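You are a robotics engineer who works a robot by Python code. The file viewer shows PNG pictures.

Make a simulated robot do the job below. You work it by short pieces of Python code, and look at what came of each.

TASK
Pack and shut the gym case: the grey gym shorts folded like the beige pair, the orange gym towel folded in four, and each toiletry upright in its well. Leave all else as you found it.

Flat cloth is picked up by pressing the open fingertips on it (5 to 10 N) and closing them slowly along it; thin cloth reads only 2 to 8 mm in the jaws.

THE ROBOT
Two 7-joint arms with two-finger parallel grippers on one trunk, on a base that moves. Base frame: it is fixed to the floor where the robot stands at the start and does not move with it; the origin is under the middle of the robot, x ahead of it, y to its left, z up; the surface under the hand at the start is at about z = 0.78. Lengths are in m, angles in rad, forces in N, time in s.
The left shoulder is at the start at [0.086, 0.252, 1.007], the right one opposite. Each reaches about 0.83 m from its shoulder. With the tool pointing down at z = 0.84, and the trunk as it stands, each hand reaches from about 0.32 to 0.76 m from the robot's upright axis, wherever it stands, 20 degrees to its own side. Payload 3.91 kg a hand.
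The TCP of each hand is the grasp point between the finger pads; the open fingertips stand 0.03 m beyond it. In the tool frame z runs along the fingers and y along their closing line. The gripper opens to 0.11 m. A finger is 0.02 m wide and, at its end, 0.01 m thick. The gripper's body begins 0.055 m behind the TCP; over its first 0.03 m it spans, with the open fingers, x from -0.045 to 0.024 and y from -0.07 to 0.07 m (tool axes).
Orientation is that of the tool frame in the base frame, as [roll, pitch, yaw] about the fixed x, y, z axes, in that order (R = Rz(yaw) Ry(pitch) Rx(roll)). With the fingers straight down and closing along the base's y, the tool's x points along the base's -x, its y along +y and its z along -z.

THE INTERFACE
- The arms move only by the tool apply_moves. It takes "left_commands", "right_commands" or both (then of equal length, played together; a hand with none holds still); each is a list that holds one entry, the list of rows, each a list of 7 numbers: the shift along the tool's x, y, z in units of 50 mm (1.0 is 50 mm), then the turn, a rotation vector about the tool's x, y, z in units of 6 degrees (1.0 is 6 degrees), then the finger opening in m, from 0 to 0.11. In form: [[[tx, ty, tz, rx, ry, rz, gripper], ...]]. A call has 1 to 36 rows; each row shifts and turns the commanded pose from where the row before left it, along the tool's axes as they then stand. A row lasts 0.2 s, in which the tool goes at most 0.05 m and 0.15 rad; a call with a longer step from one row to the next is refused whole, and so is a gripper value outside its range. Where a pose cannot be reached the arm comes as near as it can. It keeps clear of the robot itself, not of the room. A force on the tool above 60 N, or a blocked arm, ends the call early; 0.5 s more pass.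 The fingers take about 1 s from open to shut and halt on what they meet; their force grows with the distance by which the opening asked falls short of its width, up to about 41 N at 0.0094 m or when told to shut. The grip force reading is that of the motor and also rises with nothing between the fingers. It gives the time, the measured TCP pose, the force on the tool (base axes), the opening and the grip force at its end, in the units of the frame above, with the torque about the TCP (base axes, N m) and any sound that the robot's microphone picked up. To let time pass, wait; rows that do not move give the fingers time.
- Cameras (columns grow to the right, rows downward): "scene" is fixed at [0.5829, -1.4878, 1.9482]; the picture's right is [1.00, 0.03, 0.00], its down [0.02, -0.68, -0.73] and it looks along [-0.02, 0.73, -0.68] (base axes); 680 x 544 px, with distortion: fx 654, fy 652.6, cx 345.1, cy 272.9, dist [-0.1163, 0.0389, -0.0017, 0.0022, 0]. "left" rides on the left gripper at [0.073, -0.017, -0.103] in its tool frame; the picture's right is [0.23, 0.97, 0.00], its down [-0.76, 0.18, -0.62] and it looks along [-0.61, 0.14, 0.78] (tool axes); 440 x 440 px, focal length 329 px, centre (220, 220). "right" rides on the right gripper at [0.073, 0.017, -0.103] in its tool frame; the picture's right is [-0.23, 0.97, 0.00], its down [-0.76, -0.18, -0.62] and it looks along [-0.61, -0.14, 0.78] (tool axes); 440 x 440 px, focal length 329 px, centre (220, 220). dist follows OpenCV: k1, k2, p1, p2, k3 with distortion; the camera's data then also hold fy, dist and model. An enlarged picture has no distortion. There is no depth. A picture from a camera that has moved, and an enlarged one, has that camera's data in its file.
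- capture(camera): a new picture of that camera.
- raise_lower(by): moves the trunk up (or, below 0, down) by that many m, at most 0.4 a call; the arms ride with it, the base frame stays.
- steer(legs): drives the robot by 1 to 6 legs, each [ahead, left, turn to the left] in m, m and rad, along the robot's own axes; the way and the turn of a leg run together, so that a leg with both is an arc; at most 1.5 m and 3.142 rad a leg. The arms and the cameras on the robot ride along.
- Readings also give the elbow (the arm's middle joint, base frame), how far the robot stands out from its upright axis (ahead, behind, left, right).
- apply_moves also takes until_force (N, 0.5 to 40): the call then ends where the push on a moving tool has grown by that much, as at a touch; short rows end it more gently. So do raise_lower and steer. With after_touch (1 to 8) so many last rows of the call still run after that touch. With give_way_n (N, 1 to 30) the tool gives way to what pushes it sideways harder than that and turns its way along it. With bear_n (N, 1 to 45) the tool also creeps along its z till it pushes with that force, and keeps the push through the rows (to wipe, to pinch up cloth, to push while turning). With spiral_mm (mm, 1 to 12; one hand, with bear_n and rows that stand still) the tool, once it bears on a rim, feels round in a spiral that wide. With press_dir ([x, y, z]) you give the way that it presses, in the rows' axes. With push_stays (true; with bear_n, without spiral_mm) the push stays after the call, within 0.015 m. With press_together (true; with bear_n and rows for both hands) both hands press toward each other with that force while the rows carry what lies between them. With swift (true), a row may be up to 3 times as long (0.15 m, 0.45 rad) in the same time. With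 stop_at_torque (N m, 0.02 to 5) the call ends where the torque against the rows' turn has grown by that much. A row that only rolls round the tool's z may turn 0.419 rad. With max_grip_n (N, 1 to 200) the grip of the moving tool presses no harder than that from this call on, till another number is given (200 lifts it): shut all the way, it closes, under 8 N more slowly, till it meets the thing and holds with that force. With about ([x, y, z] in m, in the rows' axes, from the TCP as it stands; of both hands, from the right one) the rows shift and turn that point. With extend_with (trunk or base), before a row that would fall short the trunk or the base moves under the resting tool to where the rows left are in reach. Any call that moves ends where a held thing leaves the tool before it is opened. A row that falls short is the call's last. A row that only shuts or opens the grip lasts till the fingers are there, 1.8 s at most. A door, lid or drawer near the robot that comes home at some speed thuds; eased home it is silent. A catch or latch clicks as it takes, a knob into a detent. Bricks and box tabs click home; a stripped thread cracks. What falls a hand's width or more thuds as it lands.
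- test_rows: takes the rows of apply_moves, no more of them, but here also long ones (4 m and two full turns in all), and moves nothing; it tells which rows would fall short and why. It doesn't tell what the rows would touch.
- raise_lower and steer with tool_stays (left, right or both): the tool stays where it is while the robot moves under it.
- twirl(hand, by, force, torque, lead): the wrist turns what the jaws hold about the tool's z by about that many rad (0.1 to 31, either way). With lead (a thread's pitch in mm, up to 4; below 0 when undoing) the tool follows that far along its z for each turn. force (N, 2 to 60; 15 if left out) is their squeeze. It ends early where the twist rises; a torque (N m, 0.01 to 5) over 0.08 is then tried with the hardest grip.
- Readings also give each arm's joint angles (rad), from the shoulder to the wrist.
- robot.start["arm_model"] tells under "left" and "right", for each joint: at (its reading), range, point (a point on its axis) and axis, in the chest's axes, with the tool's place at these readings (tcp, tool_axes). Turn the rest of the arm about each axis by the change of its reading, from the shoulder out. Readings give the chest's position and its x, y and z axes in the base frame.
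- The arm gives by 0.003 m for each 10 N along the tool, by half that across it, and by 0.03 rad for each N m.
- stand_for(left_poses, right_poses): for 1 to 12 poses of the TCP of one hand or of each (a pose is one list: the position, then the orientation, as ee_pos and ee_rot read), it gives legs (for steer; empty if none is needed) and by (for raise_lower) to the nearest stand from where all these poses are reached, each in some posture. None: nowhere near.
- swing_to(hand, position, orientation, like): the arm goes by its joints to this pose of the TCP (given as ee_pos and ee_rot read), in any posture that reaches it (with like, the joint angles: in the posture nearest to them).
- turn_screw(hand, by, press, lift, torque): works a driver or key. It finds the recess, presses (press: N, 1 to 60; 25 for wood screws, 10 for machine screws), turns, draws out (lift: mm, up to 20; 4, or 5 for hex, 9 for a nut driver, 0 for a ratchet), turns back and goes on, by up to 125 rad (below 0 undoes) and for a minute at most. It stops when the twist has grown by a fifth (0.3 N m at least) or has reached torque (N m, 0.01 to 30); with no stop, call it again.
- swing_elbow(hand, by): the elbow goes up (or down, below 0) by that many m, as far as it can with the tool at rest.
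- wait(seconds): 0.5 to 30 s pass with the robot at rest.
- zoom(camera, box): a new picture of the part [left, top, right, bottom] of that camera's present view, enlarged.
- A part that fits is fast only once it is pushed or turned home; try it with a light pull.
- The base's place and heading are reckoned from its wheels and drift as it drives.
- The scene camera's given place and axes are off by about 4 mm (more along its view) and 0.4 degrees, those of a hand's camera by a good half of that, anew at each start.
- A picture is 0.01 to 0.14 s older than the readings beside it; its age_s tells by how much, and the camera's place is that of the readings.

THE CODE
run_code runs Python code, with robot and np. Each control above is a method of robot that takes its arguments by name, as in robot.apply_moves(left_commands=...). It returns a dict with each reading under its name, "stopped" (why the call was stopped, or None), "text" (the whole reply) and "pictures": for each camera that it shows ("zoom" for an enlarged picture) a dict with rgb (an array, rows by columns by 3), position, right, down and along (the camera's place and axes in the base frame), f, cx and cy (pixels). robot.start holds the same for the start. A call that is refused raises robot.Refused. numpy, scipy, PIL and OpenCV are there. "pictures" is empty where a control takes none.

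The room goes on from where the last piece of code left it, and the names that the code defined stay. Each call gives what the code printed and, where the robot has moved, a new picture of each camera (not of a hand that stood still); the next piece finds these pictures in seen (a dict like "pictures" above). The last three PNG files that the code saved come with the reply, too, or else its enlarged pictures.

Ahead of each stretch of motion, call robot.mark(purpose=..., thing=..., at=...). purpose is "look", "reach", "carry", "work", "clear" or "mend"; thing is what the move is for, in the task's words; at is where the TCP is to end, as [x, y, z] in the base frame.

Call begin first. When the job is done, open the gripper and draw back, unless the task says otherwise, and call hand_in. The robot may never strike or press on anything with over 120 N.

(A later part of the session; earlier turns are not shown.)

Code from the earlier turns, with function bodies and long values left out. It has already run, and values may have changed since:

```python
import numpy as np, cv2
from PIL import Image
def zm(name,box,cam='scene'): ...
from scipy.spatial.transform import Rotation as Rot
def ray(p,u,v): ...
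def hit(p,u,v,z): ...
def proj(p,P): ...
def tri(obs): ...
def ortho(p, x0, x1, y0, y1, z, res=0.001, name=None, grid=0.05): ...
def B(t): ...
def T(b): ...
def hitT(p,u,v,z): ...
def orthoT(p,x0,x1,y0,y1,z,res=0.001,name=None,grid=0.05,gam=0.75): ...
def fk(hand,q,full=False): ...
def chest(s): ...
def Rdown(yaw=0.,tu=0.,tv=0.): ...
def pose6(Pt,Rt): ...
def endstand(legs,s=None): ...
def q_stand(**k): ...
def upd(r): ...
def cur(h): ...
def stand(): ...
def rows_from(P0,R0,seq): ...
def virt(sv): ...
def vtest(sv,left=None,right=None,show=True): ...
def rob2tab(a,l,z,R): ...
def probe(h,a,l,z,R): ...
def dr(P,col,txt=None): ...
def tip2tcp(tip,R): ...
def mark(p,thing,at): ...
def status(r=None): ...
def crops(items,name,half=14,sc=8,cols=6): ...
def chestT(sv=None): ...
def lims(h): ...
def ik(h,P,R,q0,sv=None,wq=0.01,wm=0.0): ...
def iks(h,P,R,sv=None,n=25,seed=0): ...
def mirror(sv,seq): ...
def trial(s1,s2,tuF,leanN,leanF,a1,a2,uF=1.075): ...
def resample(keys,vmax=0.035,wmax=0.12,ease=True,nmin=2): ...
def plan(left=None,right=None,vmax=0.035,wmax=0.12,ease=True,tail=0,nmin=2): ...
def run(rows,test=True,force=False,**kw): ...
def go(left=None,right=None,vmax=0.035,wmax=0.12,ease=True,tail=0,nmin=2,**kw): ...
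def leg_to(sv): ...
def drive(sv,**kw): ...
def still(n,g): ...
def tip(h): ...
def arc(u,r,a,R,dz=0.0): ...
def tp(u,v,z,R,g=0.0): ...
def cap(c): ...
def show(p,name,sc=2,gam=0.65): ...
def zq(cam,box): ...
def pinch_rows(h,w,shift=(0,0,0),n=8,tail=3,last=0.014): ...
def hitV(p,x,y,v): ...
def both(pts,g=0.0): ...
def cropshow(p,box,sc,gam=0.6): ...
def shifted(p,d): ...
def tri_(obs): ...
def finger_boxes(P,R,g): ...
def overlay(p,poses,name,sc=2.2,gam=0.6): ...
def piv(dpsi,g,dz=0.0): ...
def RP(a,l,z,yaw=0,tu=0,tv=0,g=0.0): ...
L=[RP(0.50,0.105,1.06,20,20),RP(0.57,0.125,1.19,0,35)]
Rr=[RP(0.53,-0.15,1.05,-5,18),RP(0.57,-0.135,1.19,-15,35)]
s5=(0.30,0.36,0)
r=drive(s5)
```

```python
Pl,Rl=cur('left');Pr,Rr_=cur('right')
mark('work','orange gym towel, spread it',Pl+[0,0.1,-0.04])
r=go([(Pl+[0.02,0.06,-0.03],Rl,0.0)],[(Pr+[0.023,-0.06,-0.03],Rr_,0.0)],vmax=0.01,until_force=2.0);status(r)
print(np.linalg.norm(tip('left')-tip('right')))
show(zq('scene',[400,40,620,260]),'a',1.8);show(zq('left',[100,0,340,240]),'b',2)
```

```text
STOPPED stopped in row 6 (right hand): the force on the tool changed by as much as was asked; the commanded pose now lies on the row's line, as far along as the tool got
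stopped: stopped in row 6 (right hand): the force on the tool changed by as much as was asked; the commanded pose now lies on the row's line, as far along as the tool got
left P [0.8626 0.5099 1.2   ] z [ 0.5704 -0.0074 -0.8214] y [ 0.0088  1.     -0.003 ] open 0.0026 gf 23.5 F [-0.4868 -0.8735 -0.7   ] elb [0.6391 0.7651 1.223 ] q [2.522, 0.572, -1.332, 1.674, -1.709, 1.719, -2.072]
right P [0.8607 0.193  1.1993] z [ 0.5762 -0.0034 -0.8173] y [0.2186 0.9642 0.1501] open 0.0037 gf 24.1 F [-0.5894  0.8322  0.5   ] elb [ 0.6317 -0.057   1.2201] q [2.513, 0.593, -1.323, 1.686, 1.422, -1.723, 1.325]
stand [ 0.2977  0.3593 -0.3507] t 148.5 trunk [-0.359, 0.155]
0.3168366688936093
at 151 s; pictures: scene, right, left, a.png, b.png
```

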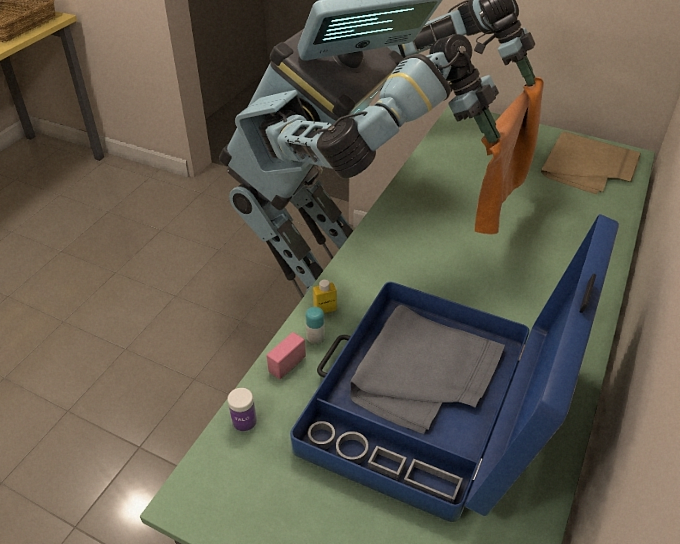

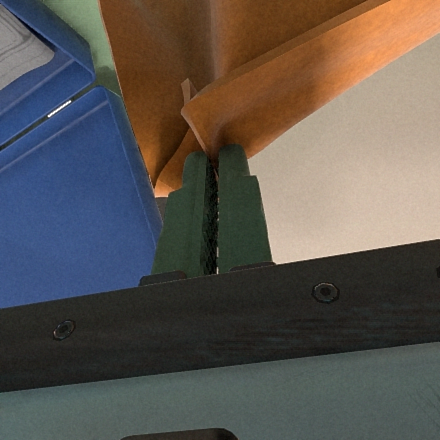

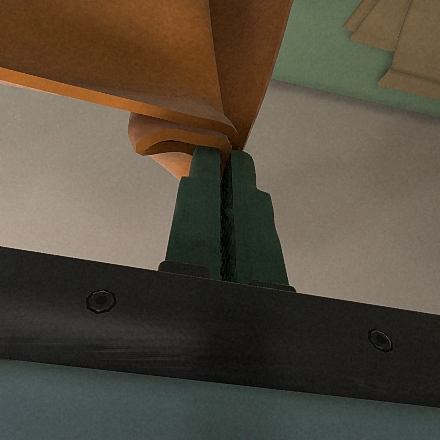

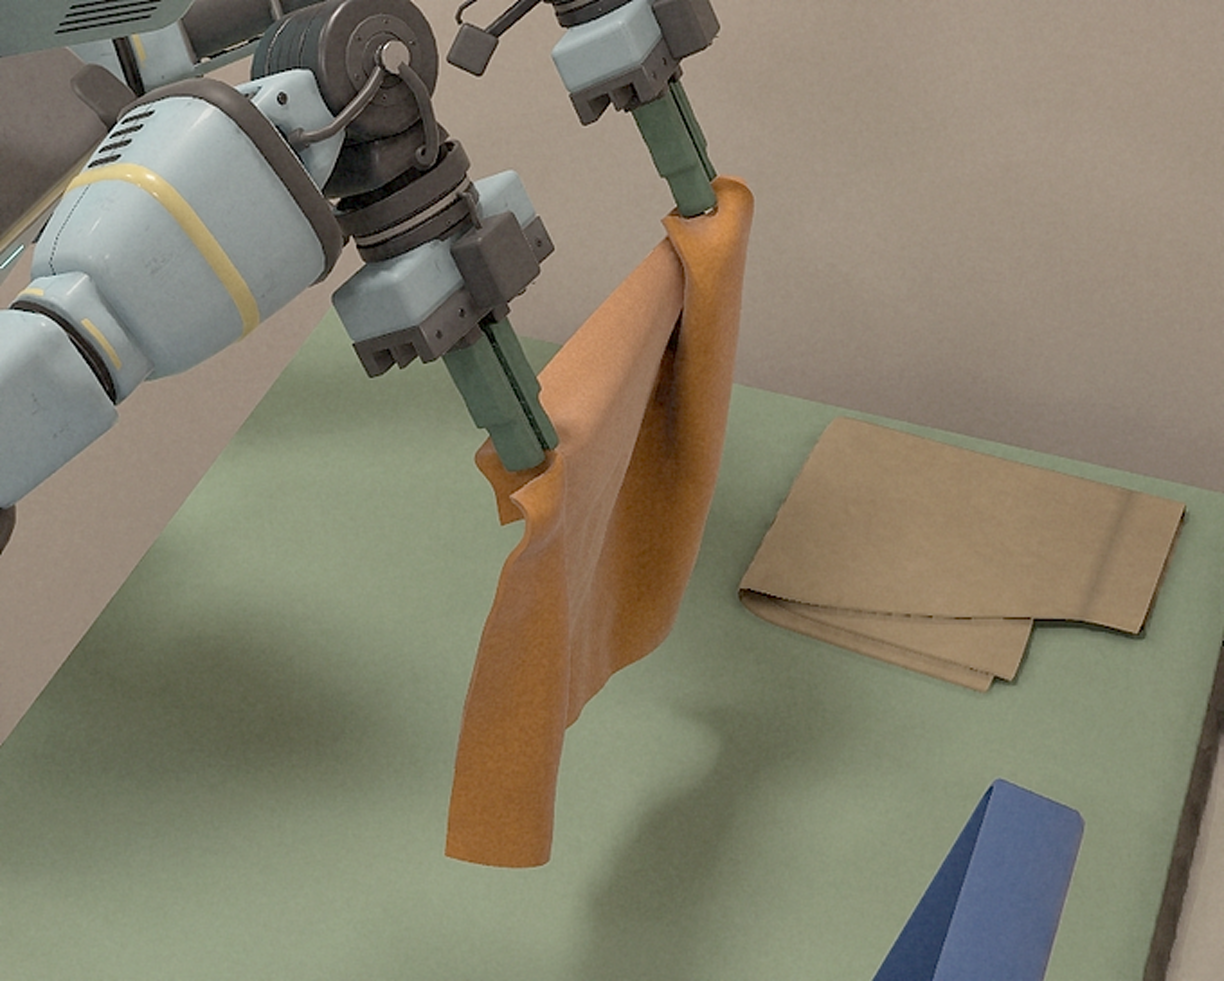

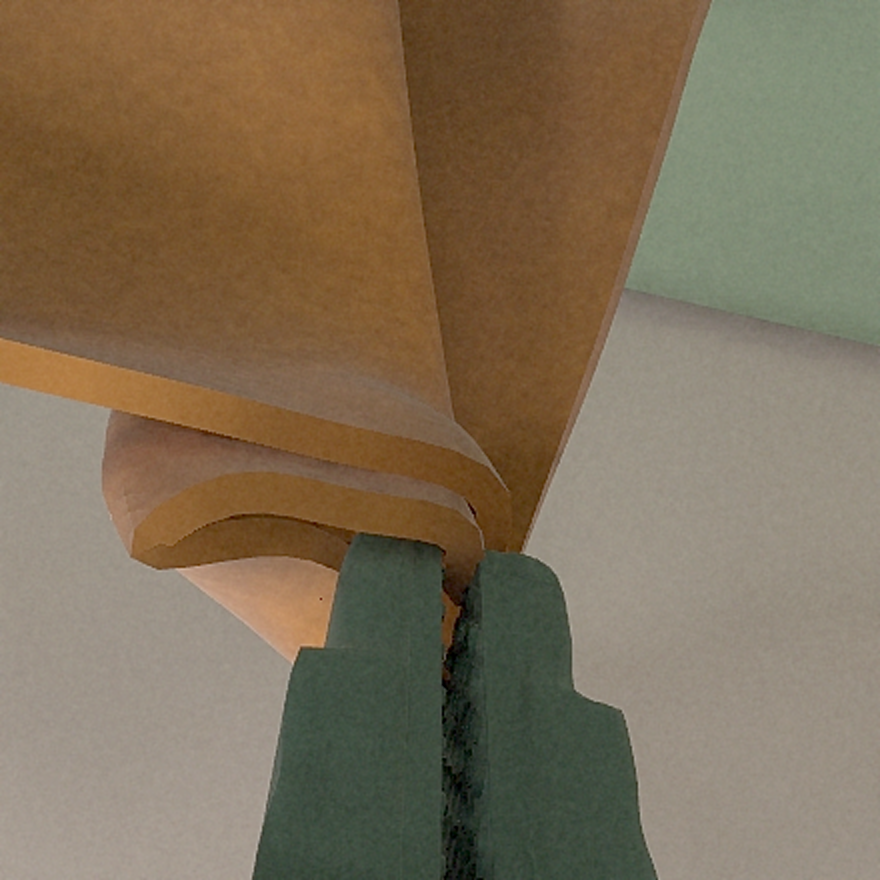

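```python
r=run({'left':still(3,0.0)},max_grip_n=4);status(r)
show(zq('left',[170,110,290,230]),'b',2)
```

```text
stopped: None
left P [0.8635 0.5097 1.1999] z [ 0.5703 -0.0099 -0.8213] y [ 0.0095  0.9999 -0.0054] open 0.0037 gf 4.6 F [-0.2434 -0.4368 -0.9   ] elb [0.6391 0.7651 1.223 ] q [2.52, 0.572, -1.332, 1.67, -1.71, 1.717, -2.072]
right P [0.8609 0.1931 1.1993] z [ 0.5762 -0.0023 -0.8173] y [0.2166 0.9646 0.1501] open 0.0037 gf 24.6 F [-0.244   0.5481  0.3   ] elb [ 0.6317 -0.057   1.2201] q [2.513, 0.592, -1.323, 1.686, 1.422, -1.723, 1.325]
stand [ 0.2977  0.3593 -0.3507] t 153.8 trunk [-0.359, 0.155]
at 155 s; pictures: scene, b.png
```

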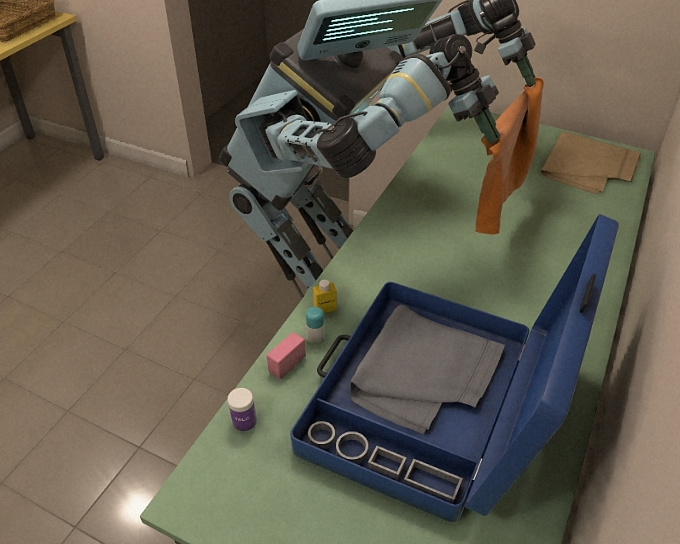

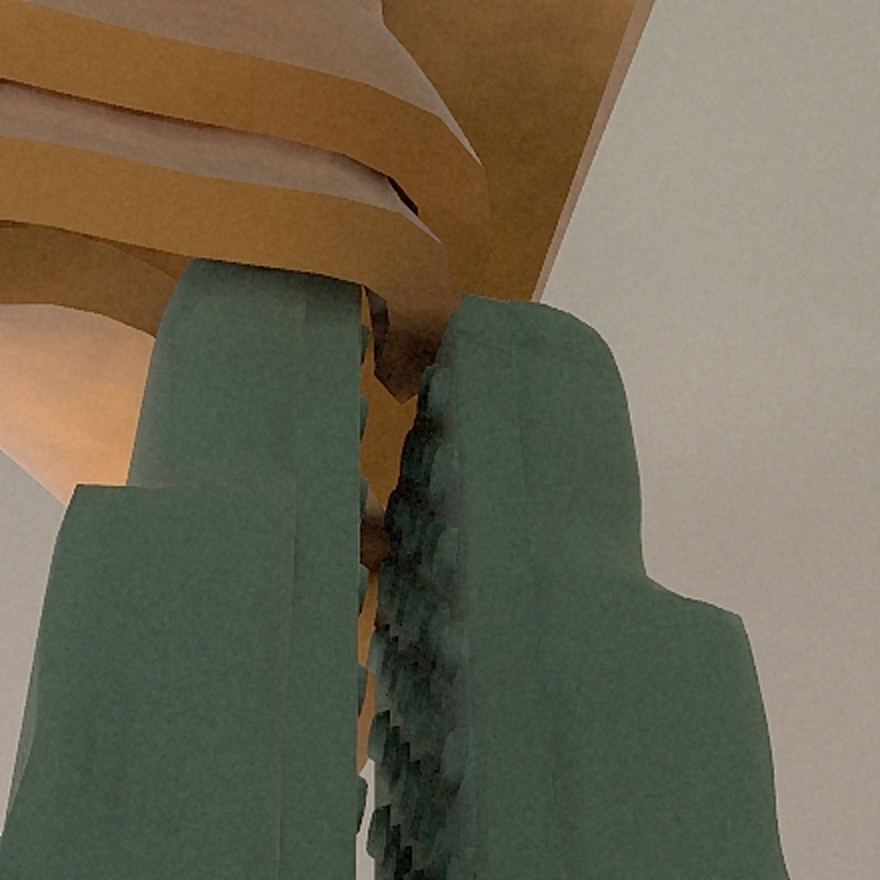

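```python
Pl,Rl=cur('left')
seq=[(Pl+[0,0.004*k,0],Rl,0.0) for k in range(1,7)]
r=run({'left':rows_from(Pl,Rl,seq)},until_force=5);status(r)
show(zq('left',[100,0,340,240]),'b',2)
```

```text
stopped: None
left P [0.8634 0.5342 1.1999] z [ 0.5679 -0.0065 -0.8231] y [ 0.0109  0.9999 -0.0003] open 0.0037 gf 1.6 F [-0.4574  0.7815 -0.9   ] elb [0.6307 0.7809 1.2181] q [2.515, 0.63, -1.325, 1.688, -1.705, 1.721, -2.115]
right P [0.8612 0.1923 1.1992] z [ 0.5758 -0.0054 -0.8176] y [0.2197 0.9642 0.1484] open 0.0037 gf 24.4 F [-0.7308 -0.3254  0.1   ] elb [ 0.6317 -0.057   1.2201] q [2.513, 0.593, -1.325, 1.684, 1.422, -1.723, 1.321]
stand [ 0.2977  0.3593 -0.3507] t 157.2 trunk [-0.359, 0.155]
at 159 s; pictures: scene, left, b.png
```

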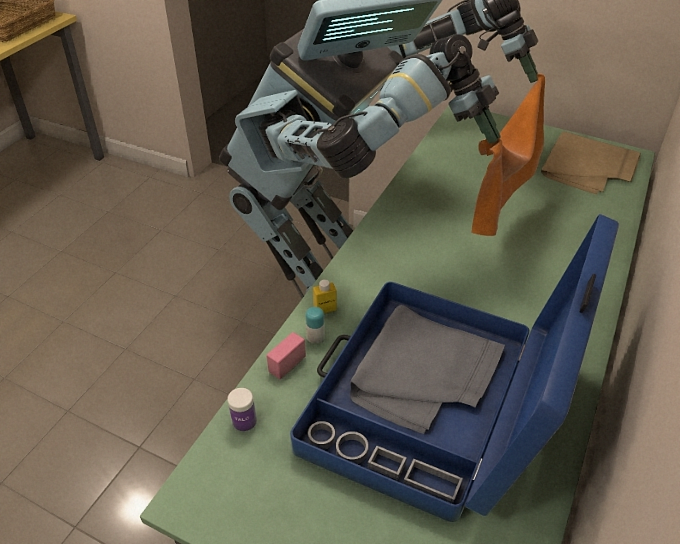

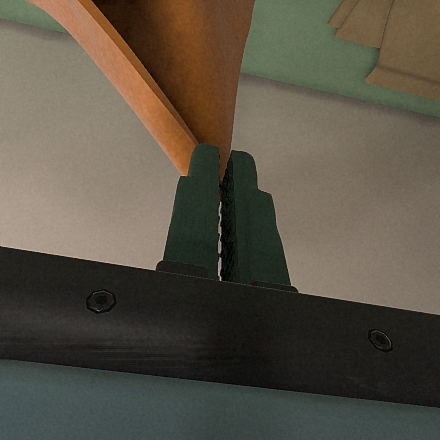

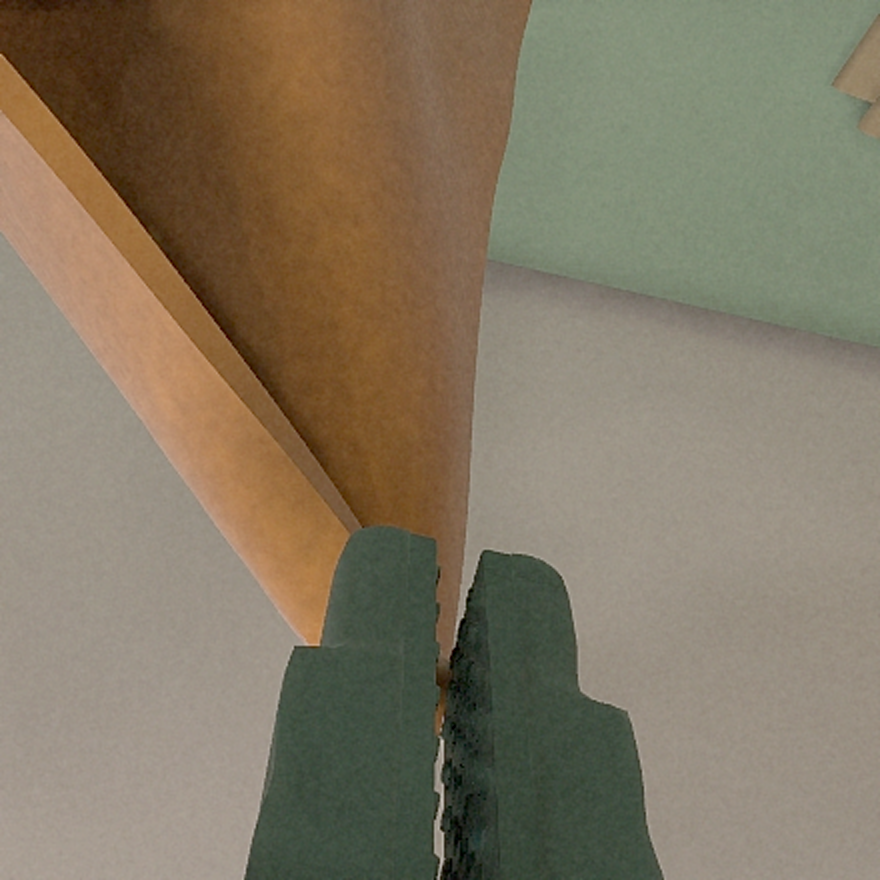

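```python
r=run({'left':still(2,0.0)},max_grip_n=30);status(r)
Pl,Rl=cur('left');Pr,Rr_=cur('right')
mark('work','orange gym towel, spread it',Pl+[0.02,0.04,-0.02])
r=go([(Pl+[0.02,0.04,-0.02],Rl,0.0)],[(Pr+[0.023,-0.045,-0.02],Rr_,0.0)],vmax=0.008,until_force=1.8);status(r)
print(np.linalg.norm(tip('left')-tip('right')))
show(zq('scene',[400,40,620,260]),'a',1.8);show(zq('left',[100,0,340,240]),'b',2)
```

```text
stopped: None
left P [0.8635 0.534  1.1998] z [ 0.5679 -0.0065 -0.8231] y [ 0.0109  0.9999 -0.0003] open 0.0026 gf 24.6 F [-0.6601  0.2534 -0.9   ] elb [0.6307 0.7809 1.2181] q [2.515, 0.628, -1.325, 1.686, -1.703, 1.721, -2.115]
right P [0.8612 0.1926 1.1992] z [ 0.5758 -0.0042 -0.8176] y [0.2178 0.9646 0.1484] open 0.0037 gf 24.6 F [-0.5075 -0.3354  0.1   ] elb [ 0.6317 -0.057   1.2201] q [2.513, 0.593, -1.325, 1.684, 1.422, -1.723, 1.323]
stand [ 0.2977  0.3593 -0.3507] t 163.0 trunk [-0.359, 0.155]
stopped: None
left P [0.8833 0.5739 1.1795] z [ 0.5679 -0.0077 -0.8231] y [ 0.0116  0.9999 -0.0013] open 0.0026 gf 24.6 F [-0.7509 -0.7722 -0.8   ] elb [0.622  0.8058 1.198 ] q [2.464, 0.716, -1.332, 1.682, -1.738, 1.669, -2.208]
right P [0.8842 0.1479 1.1799] z [ 0.5767 -0.0015 -0.817 ] y [0.2174 0.9642 0.1517] open 0.0037 gf 24.7 F [-0.234   0.7715  0.5   ] elb [ 0.6238 -0.0835  1.198 ] q [2.456, 0.686, -1.325, 1.672, 1.382, -1.67, 1.215]
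stand [ 0.2977  0.3593 -0.3507] t 167.0 trunk [-0.359, 0.155]
0.42580436251328074
at 168 s; pictures: scene, right, left, a.png, b.png
```

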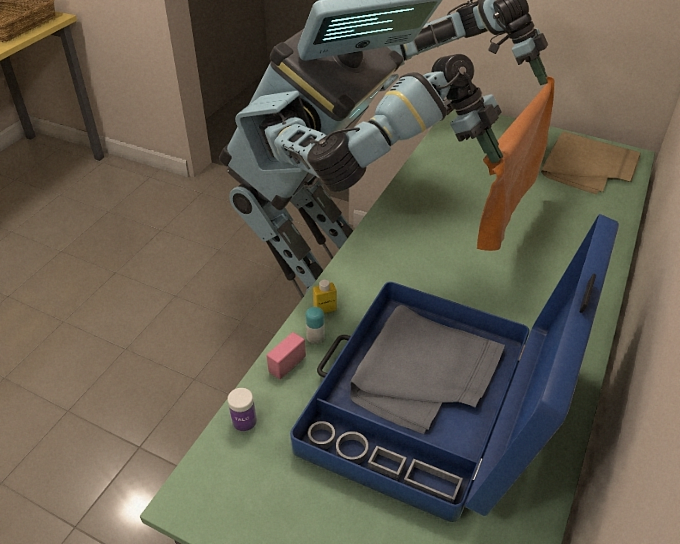

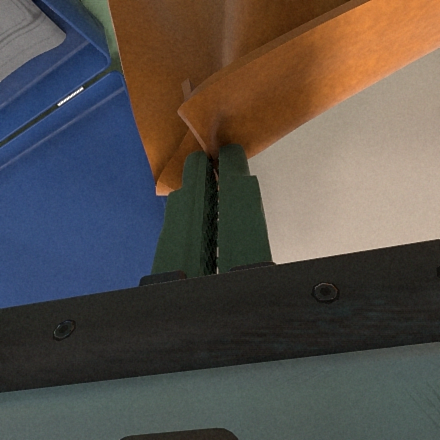

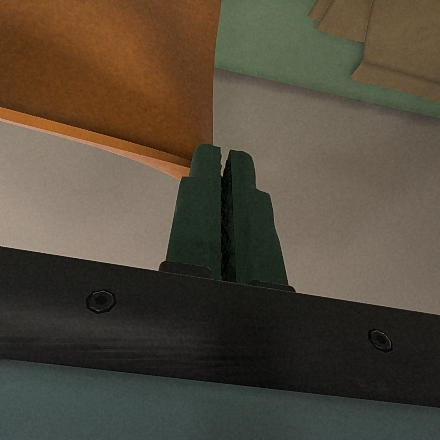

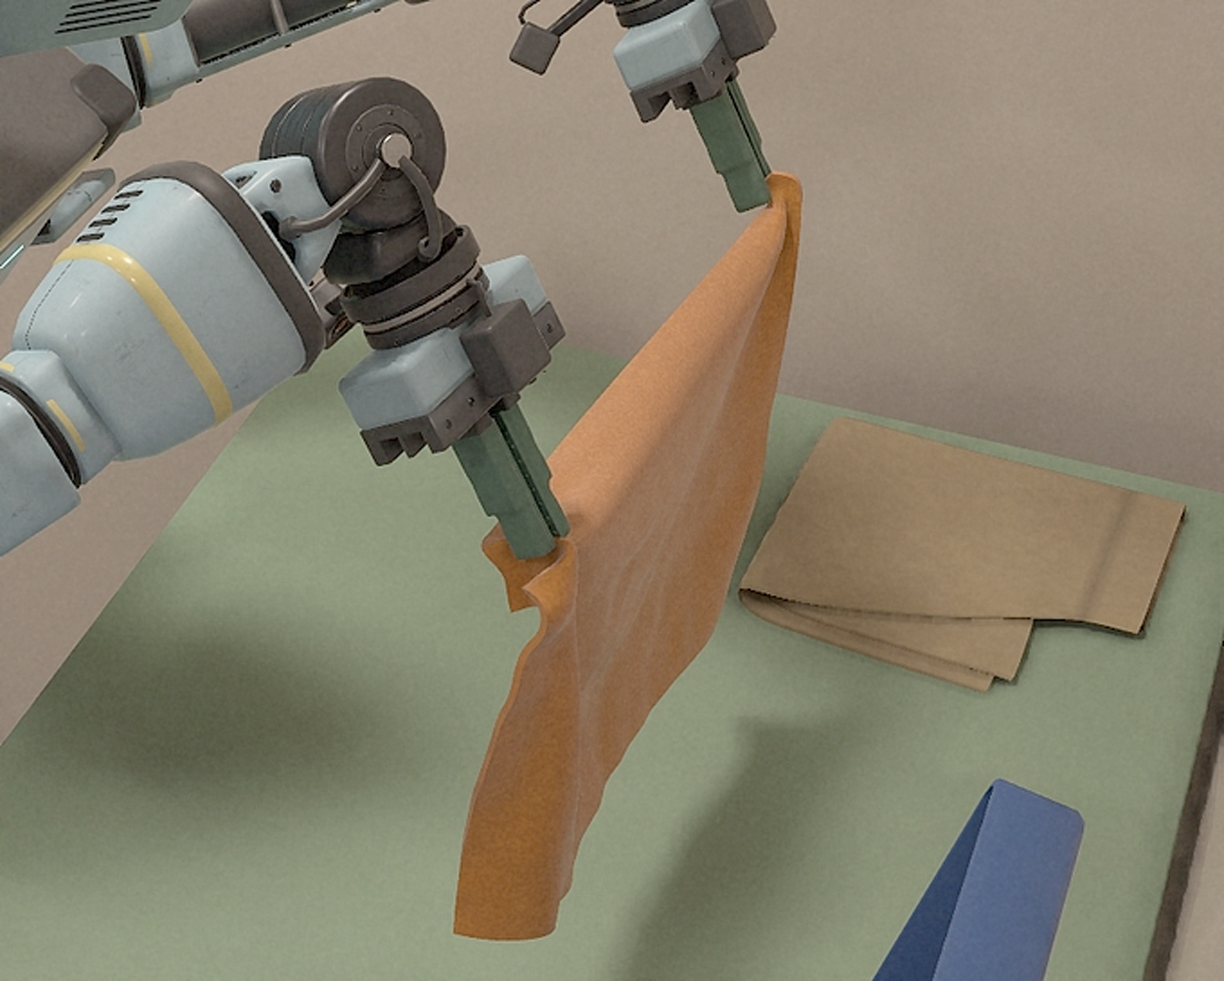

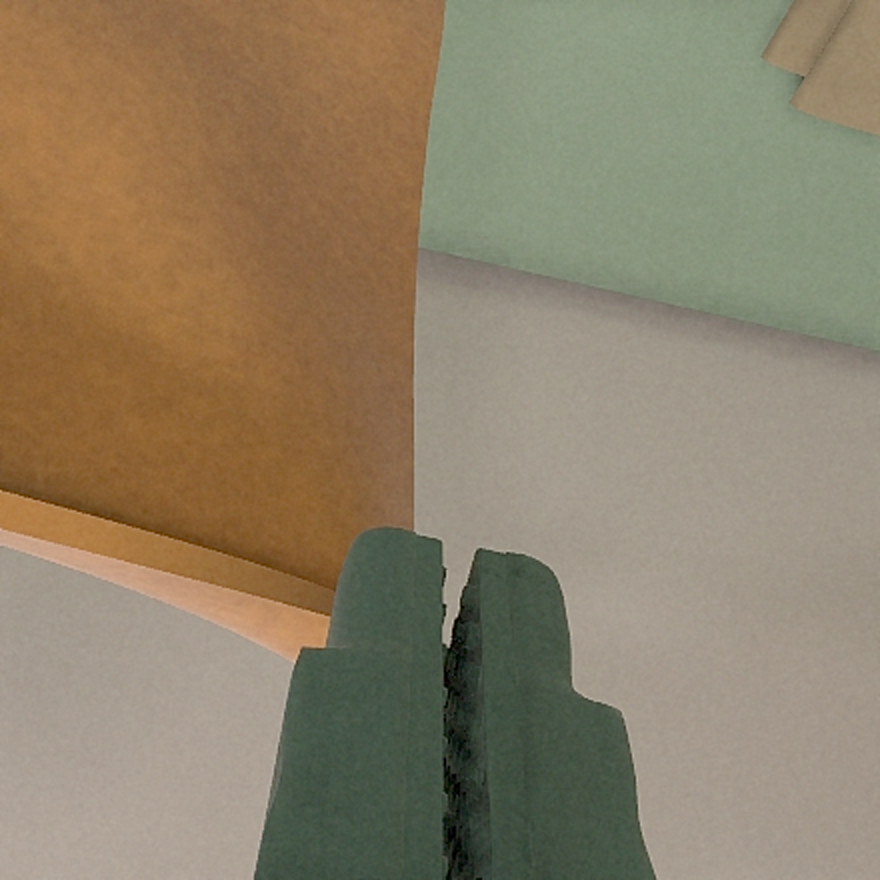

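```python
ph=np.radians(18);e1=np.array([np.sin(ph),np.cos(ph),0]);e2=np.array([np.cos(ph),-np.sin(ph),0])
Rz18=Rot.from_euler('z',-18,degrees=True).as_matrix()
Aend=np.array([0.765,0.615,0.0]);Bend=Aend-0.421*e1+0.04*e2
print(Aend,Bend,np.linalg.norm(Aend-Bend))
def key(end,off,z,R): return tp(*(end+off*e2)[:2],z,Rz18@R)
L=[key(Aend,0.30,1.11,Rdown(0,38)),key(Aend,0.31,1.068,Rdown(0,40)),key(Aend,0.262,1.038,Rdown(0,40))]
Rr=[key(Bend,0.265,1.08,Rdown(-50,25,12)),key(Bend,0.272,1.036,Rdown(-55,25,15)),key(Bend,0.228,1.008,Rdown(-55,25,15))]
L2=[key(Aend,0.18,0.985,Rdown(0,40)),key(Aend,0.09,0.905,Rdown(0,38)),key(Aend,0.02,0.825,Rdown(0,35)),key(Aend,0.0,0.793,Rdown(0,35))]
R2=[key(Bend,0.16,0.96,Rdown(-52,20,12)),key(Bend,0.08,0.89,Rdown(-48,12,8)),key(Bend,0.018,0.82,Rdown(-45,4,3)),key(Bend,0.0,0.79,Rdown(-45,0,0))]
for a,b in zip(L+L2,Rr+R2): print(round(np.linalg.norm(a[0]+0.03*a[1][:,2]-b[0]-0.03*b[1][:,2]),4),end=' ')
t=vtest(None,L+L2,Rr+R2)['text']
if 'short' not in t:
    mark('work','orange gym towel, lay it flat',L2[-1][0])
    r=go(L,Rr,vmax=0.022);status(r)
    show(zq('scene',[420,80,640,300]),'a',1.8)
```

```text
[0.765 0.615 0.   ] [0.6729 0.2022 0.    ] 0.42289596829480414
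0.4221 0.4222 0.4221 0.4222 0.4223 0.4227 0.4229 None every row is in reach
stopped: None
left P [0.9962 0.5405 1.0613] z [ 0.6163 -0.1955 -0.7629] y [0.3054 0.9522 0.0027] open 0.0026 gf 23.7 F [-0.9642 -0.5388 -1.5   ] elb [0.6585 0.7781 1.1269] q [2.185, 0.621, -1.372, 1.442, -1.887, 1.22, -2.597]
right P [0.8757 0.1285 1.0341] z [ 0.4737  0.0905 -0.876 ] y [0.8491 0.2171 0.4815] open 0.0033 gf 24.1 F [-0.102   0.7208  0.4   ] elb [ 0.6074 -0.1257  1.115 ] q [2.147, 0.85, -1.316, 1.864, 1.323, -1.494, 2.32]
stand [ 0.2977  0.3593 -0.3507] t 171.9 trunk [-0.359, 0.155]
at 173 s; pictures: scene, right, left, a.png
```

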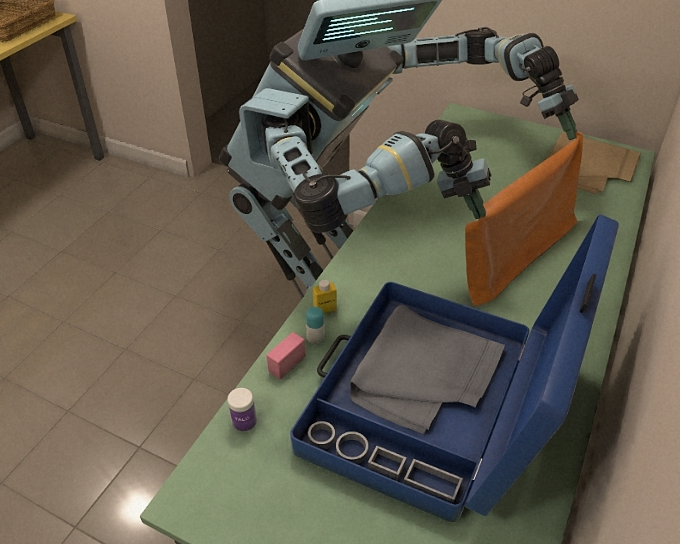

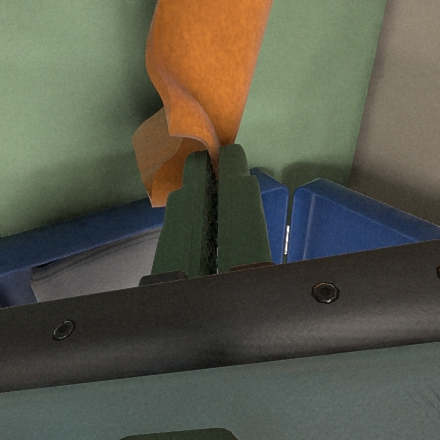

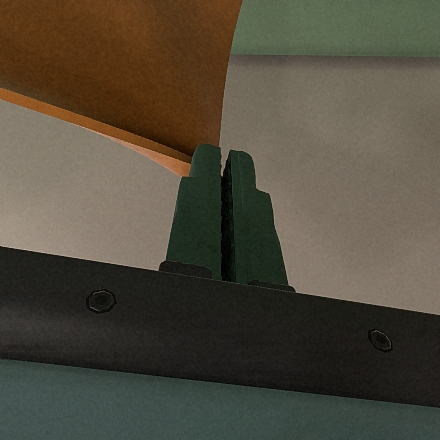

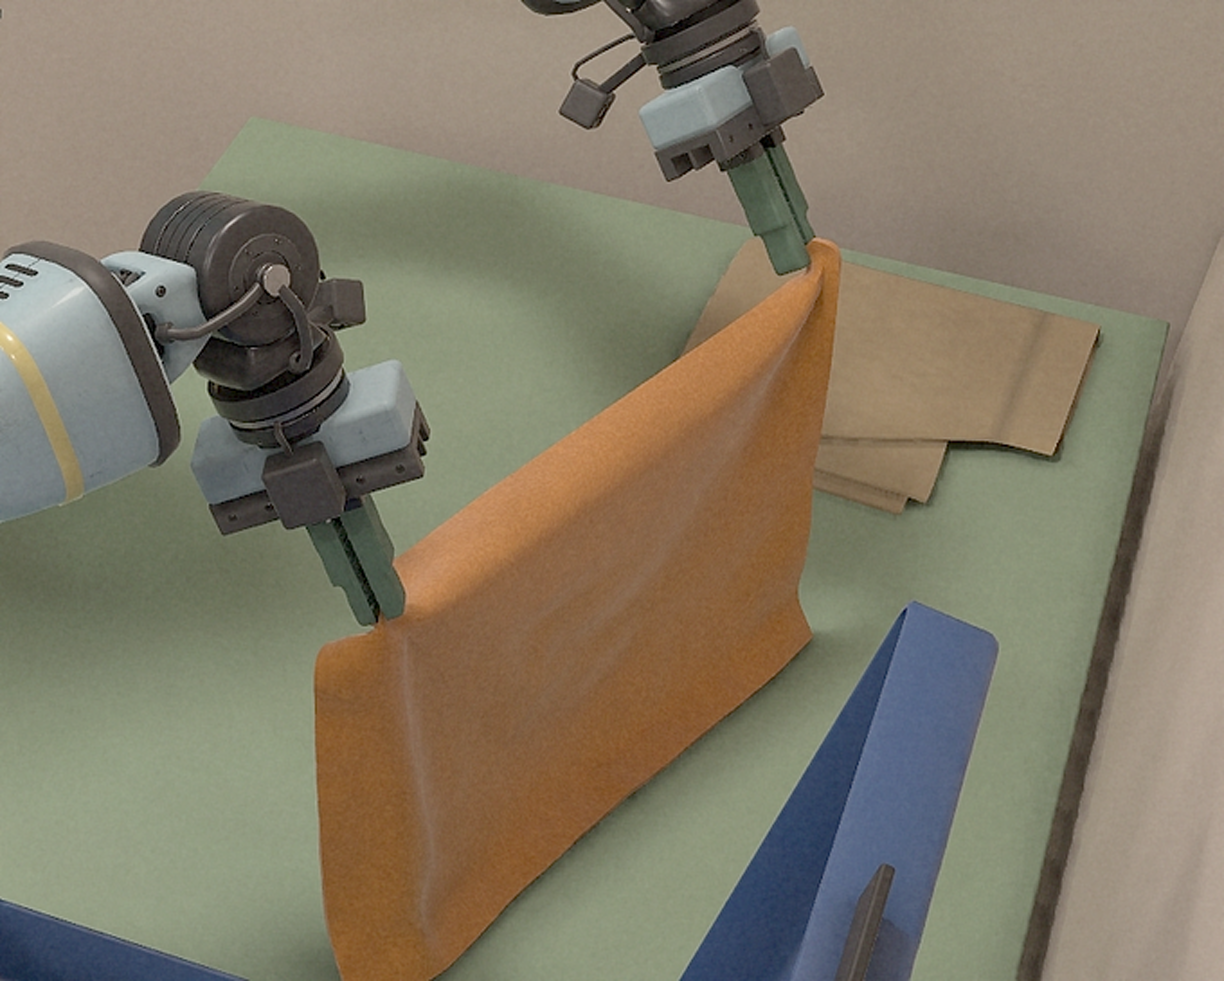

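```python
L2=[key(Aend,0.18,0.985,Rdown(0,40)),key(Aend,0.09,0.915,Rdown(0,38)),key(Aend,0.005,0.845,Rdown(0,35))]
R2=[key(Bend,0.16,0.96,Rdown(-52,20,12)),key(Bend,0.08,0.90,Rdown(-48,12,8)),key(Bend,0.003,0.84,Rdown(-45,6,4))]
r=go(L2,R2,vmax=0.022);status(r)
show(zq('scene',[390,130,610,330]),'a',1.8)
```

```text
stopped: None
left P [0.753  0.6186 0.8701] z [ 0.549  -0.1801 -0.8162] y [ 0.3077  0.9515 -0.0029] open 0.0026 gf 23.9 F [-1.1883  0.4561 -1.    ] elb [0.4964 0.9184 1.062 ] q [1.831, 1.269, -1.55, 2.398, -2.299, 1.082, -2.157]
right P [0.6726 0.2018 0.8706] z [ 0.1192  0.0326 -0.9923] y [0.8877 0.4442 0.1213] open 0.0033 gf 23.4 F [ 0.2434  0.4368 -0.2   ] elb [ 0.6177 -0.1116  1.052 ] q [1.92, 0.794, -1.517, 2.37, 1.312, -1.574, 2.669]
stand [ 0.2977  0.3593 -0.3507] t 177.0 trunk [-0.359, 0.155]
at 177 s; pictures: scene, right, left, a.png
```

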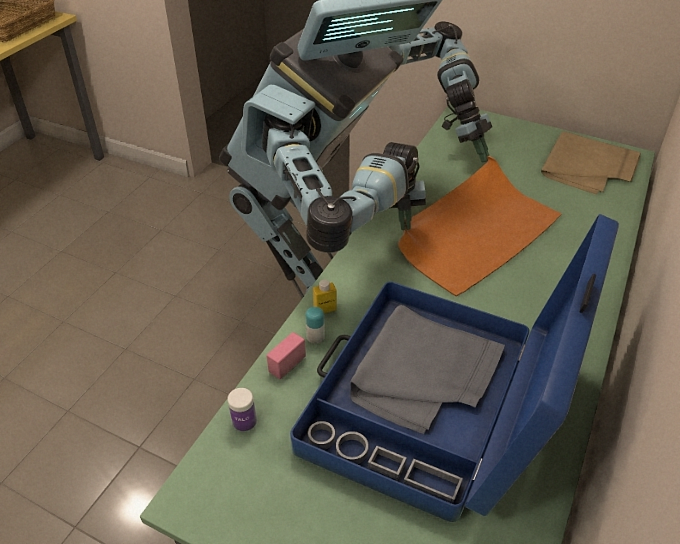

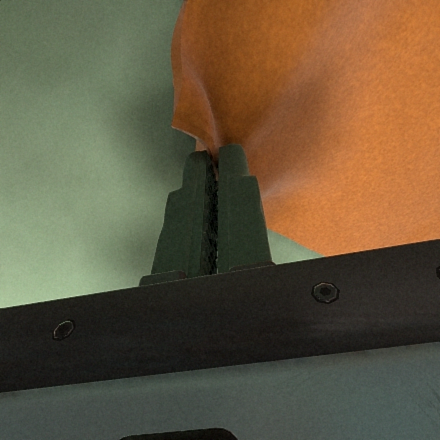

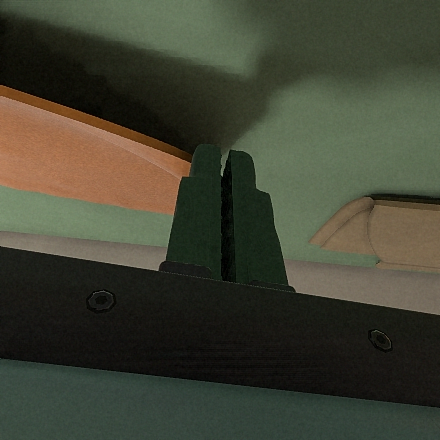

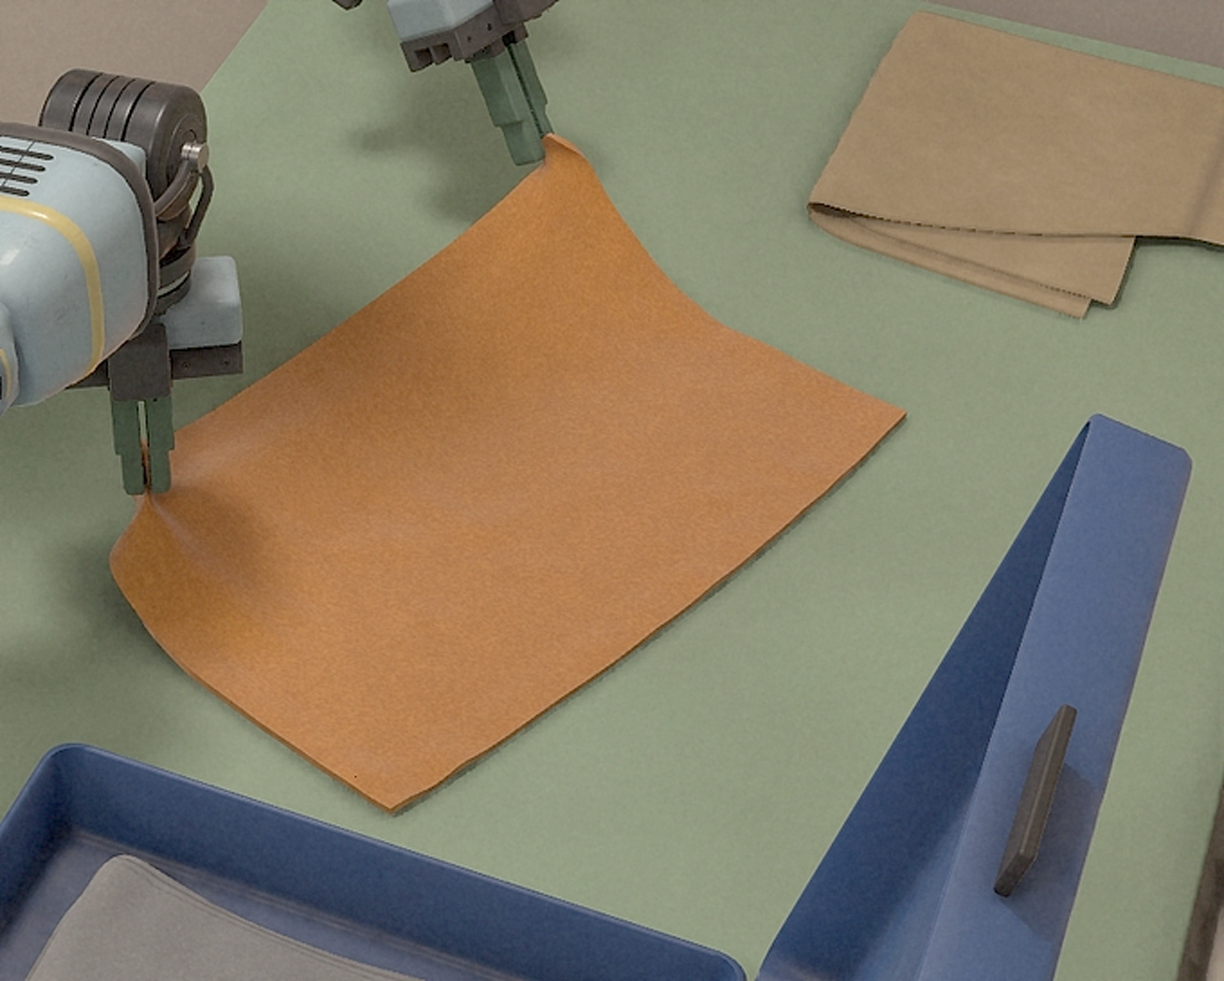

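```python
L=[key(Aend,-0.012,0.80,Rdown(0,33))];Rr=[key(Bend,-0.006,0.822,Rdown(-45,-4,-4))]
r=go(L,Rr,vmax=0.015)
mark('clear','orange gym towel',Aend+[0,0,0.9])
L=[tp(*(Aend-0.018*e2)[:2],0.808,Rz18@Rdown(0,32),0.04),tp(*(Aend-0.02*e2-0.01*e1)[:2],0.87,Rz18@Rdown(0,22),0.05)]
Rr=[tp(*(Bend-0.008*e2)[:2],0.828,Rz18@Rdown(-45,-4,-4),0.04),tp(*(Bend-0.0*e2)[:2],0.89,Rz18@Rdown(-35,0,0),0.05)]
rows=plan(L,Rr,vmax=0.025)
for h in rows:
    for x in rows[h]: x[6]=max(x[6],0.04)
    rows[h]=still(1,0.04)+rows[h]
r=run(rows);status(r)
ps=zq('scene',[380,130,600,330]);show(ps,'a',1.8)
orthoT(ps,0.55,1.12,0.0,0.7,0.784,res=0.0008,name='o');
```

```text
stopped: None
left P [0.7324 0.615  0.8975] z [ 0.3548 -0.1145 -0.9279] y [0.3084 0.9513 0.0005] open 0.0485 gf 0.1 F [-0.6195  0.162  -0.9   ] elb [0.52  0.909 1.078] q [1.972, 1.203, -1.511, 2.377, -1.941, 1.319, -2.238]
right P [0.6731 0.2023 0.9201] z [ 0.0025 -0.0006 -1.    ] y [0.7978 0.6029 0.0016] open 0.0485 gf 0.1 F [ 0.2641 -0.1014 -0.2   ] elb [ 0.6298 -0.1017  1.08  ] q [2.025, 0.756, -1.436, 2.293, 1.585, -1.67, 2.45]
stand [ 0.2977  0.3593 -0.3507] t 181.5 trunk [-0.359, 0.155]
at 182 s; pictures: scene, right, left, a.png, o.png
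```

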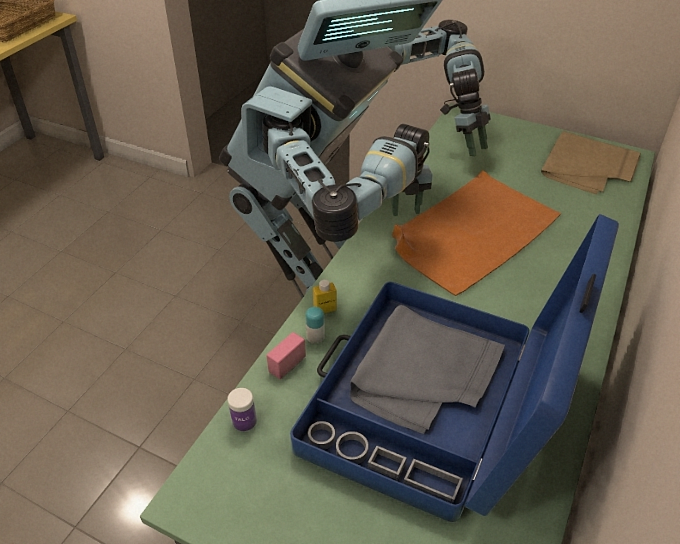

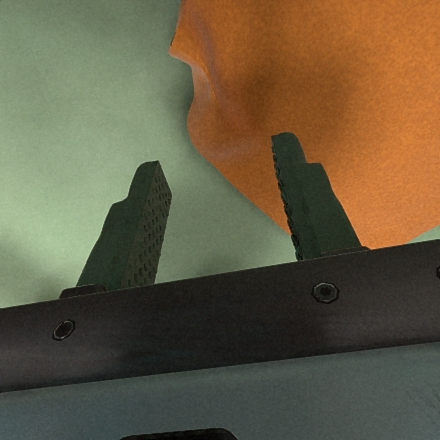

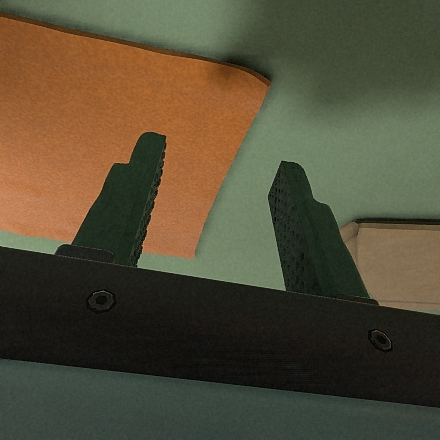

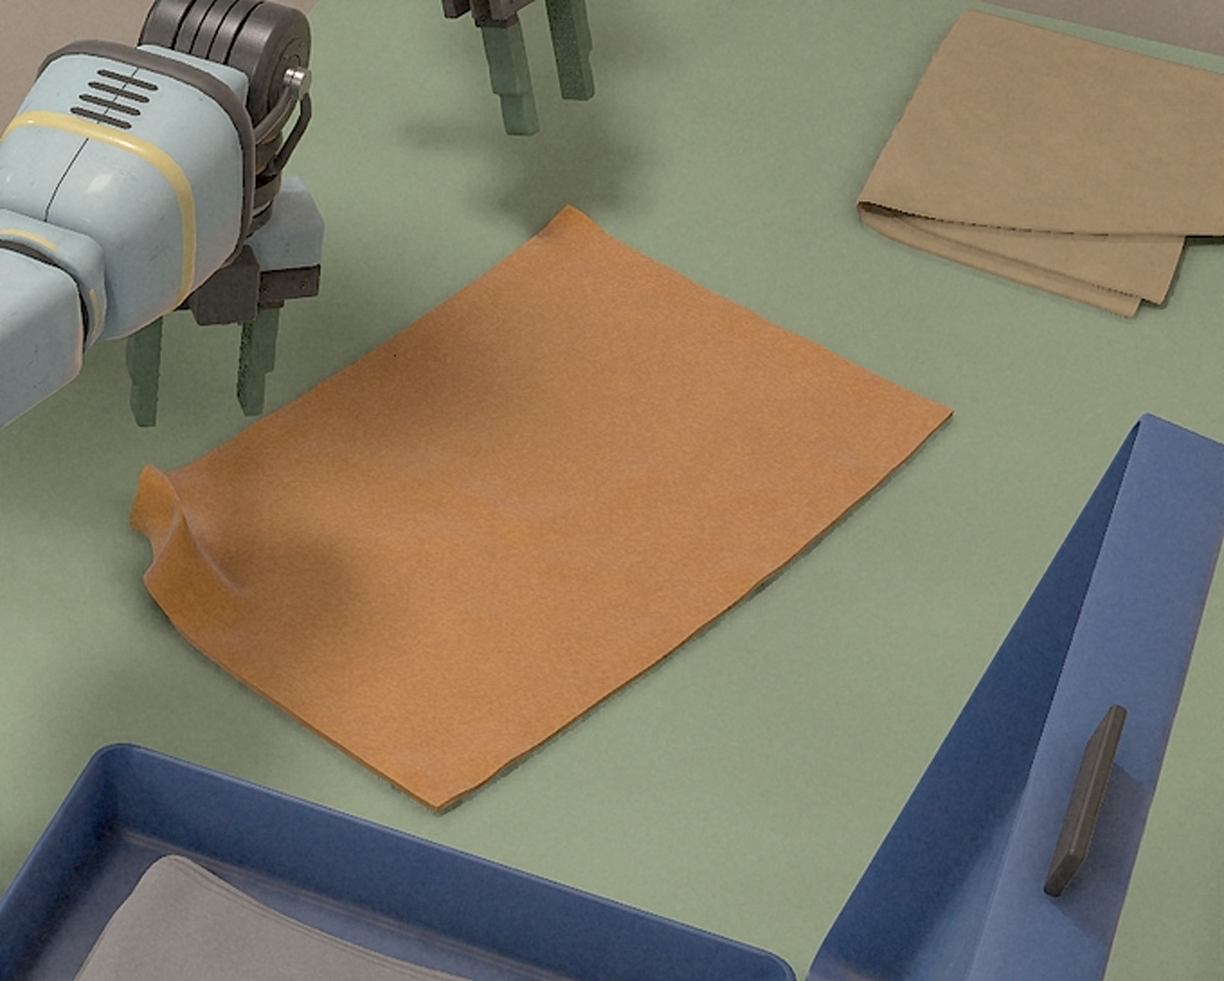

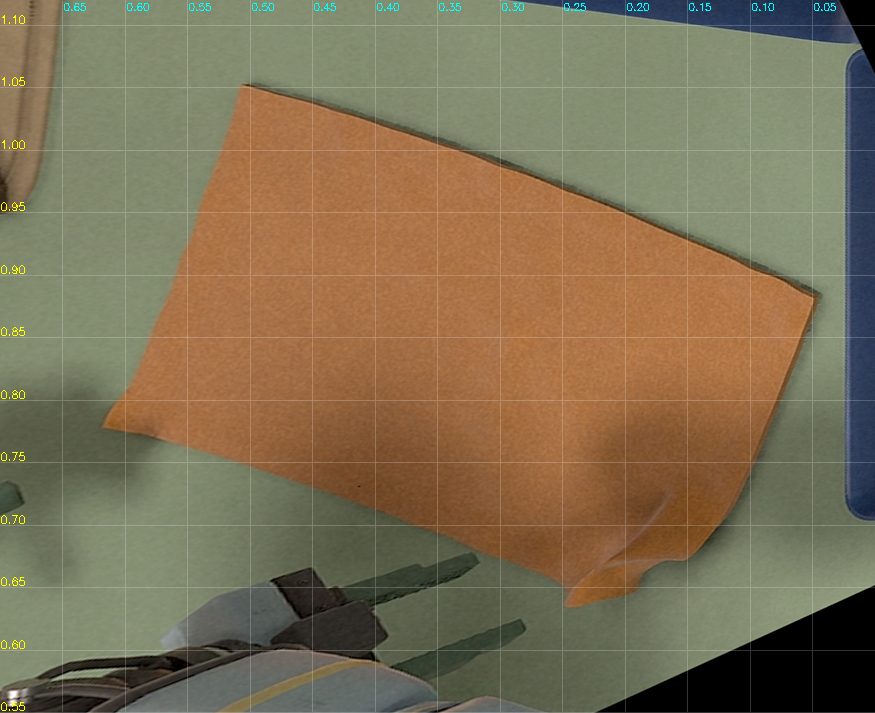

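```python
show(zq('scene',[380,210,430,260]),'a',1.3);show(zq('right',[110,0,310,200]),'b',2)
pl=cap('left');pr=cap('right')
a=orthoT(pl,0.55,1.12,0.0,0.7,0.784,res=0.001);b=orthoT(pr,0.55,1.12,0.0,0.7,0.784,res=0.001)
Image.fromarray(np.hstack([a,b])).save('o.png')
```

```text
at 182 s; pictures: a.png, b.png, o.png
```

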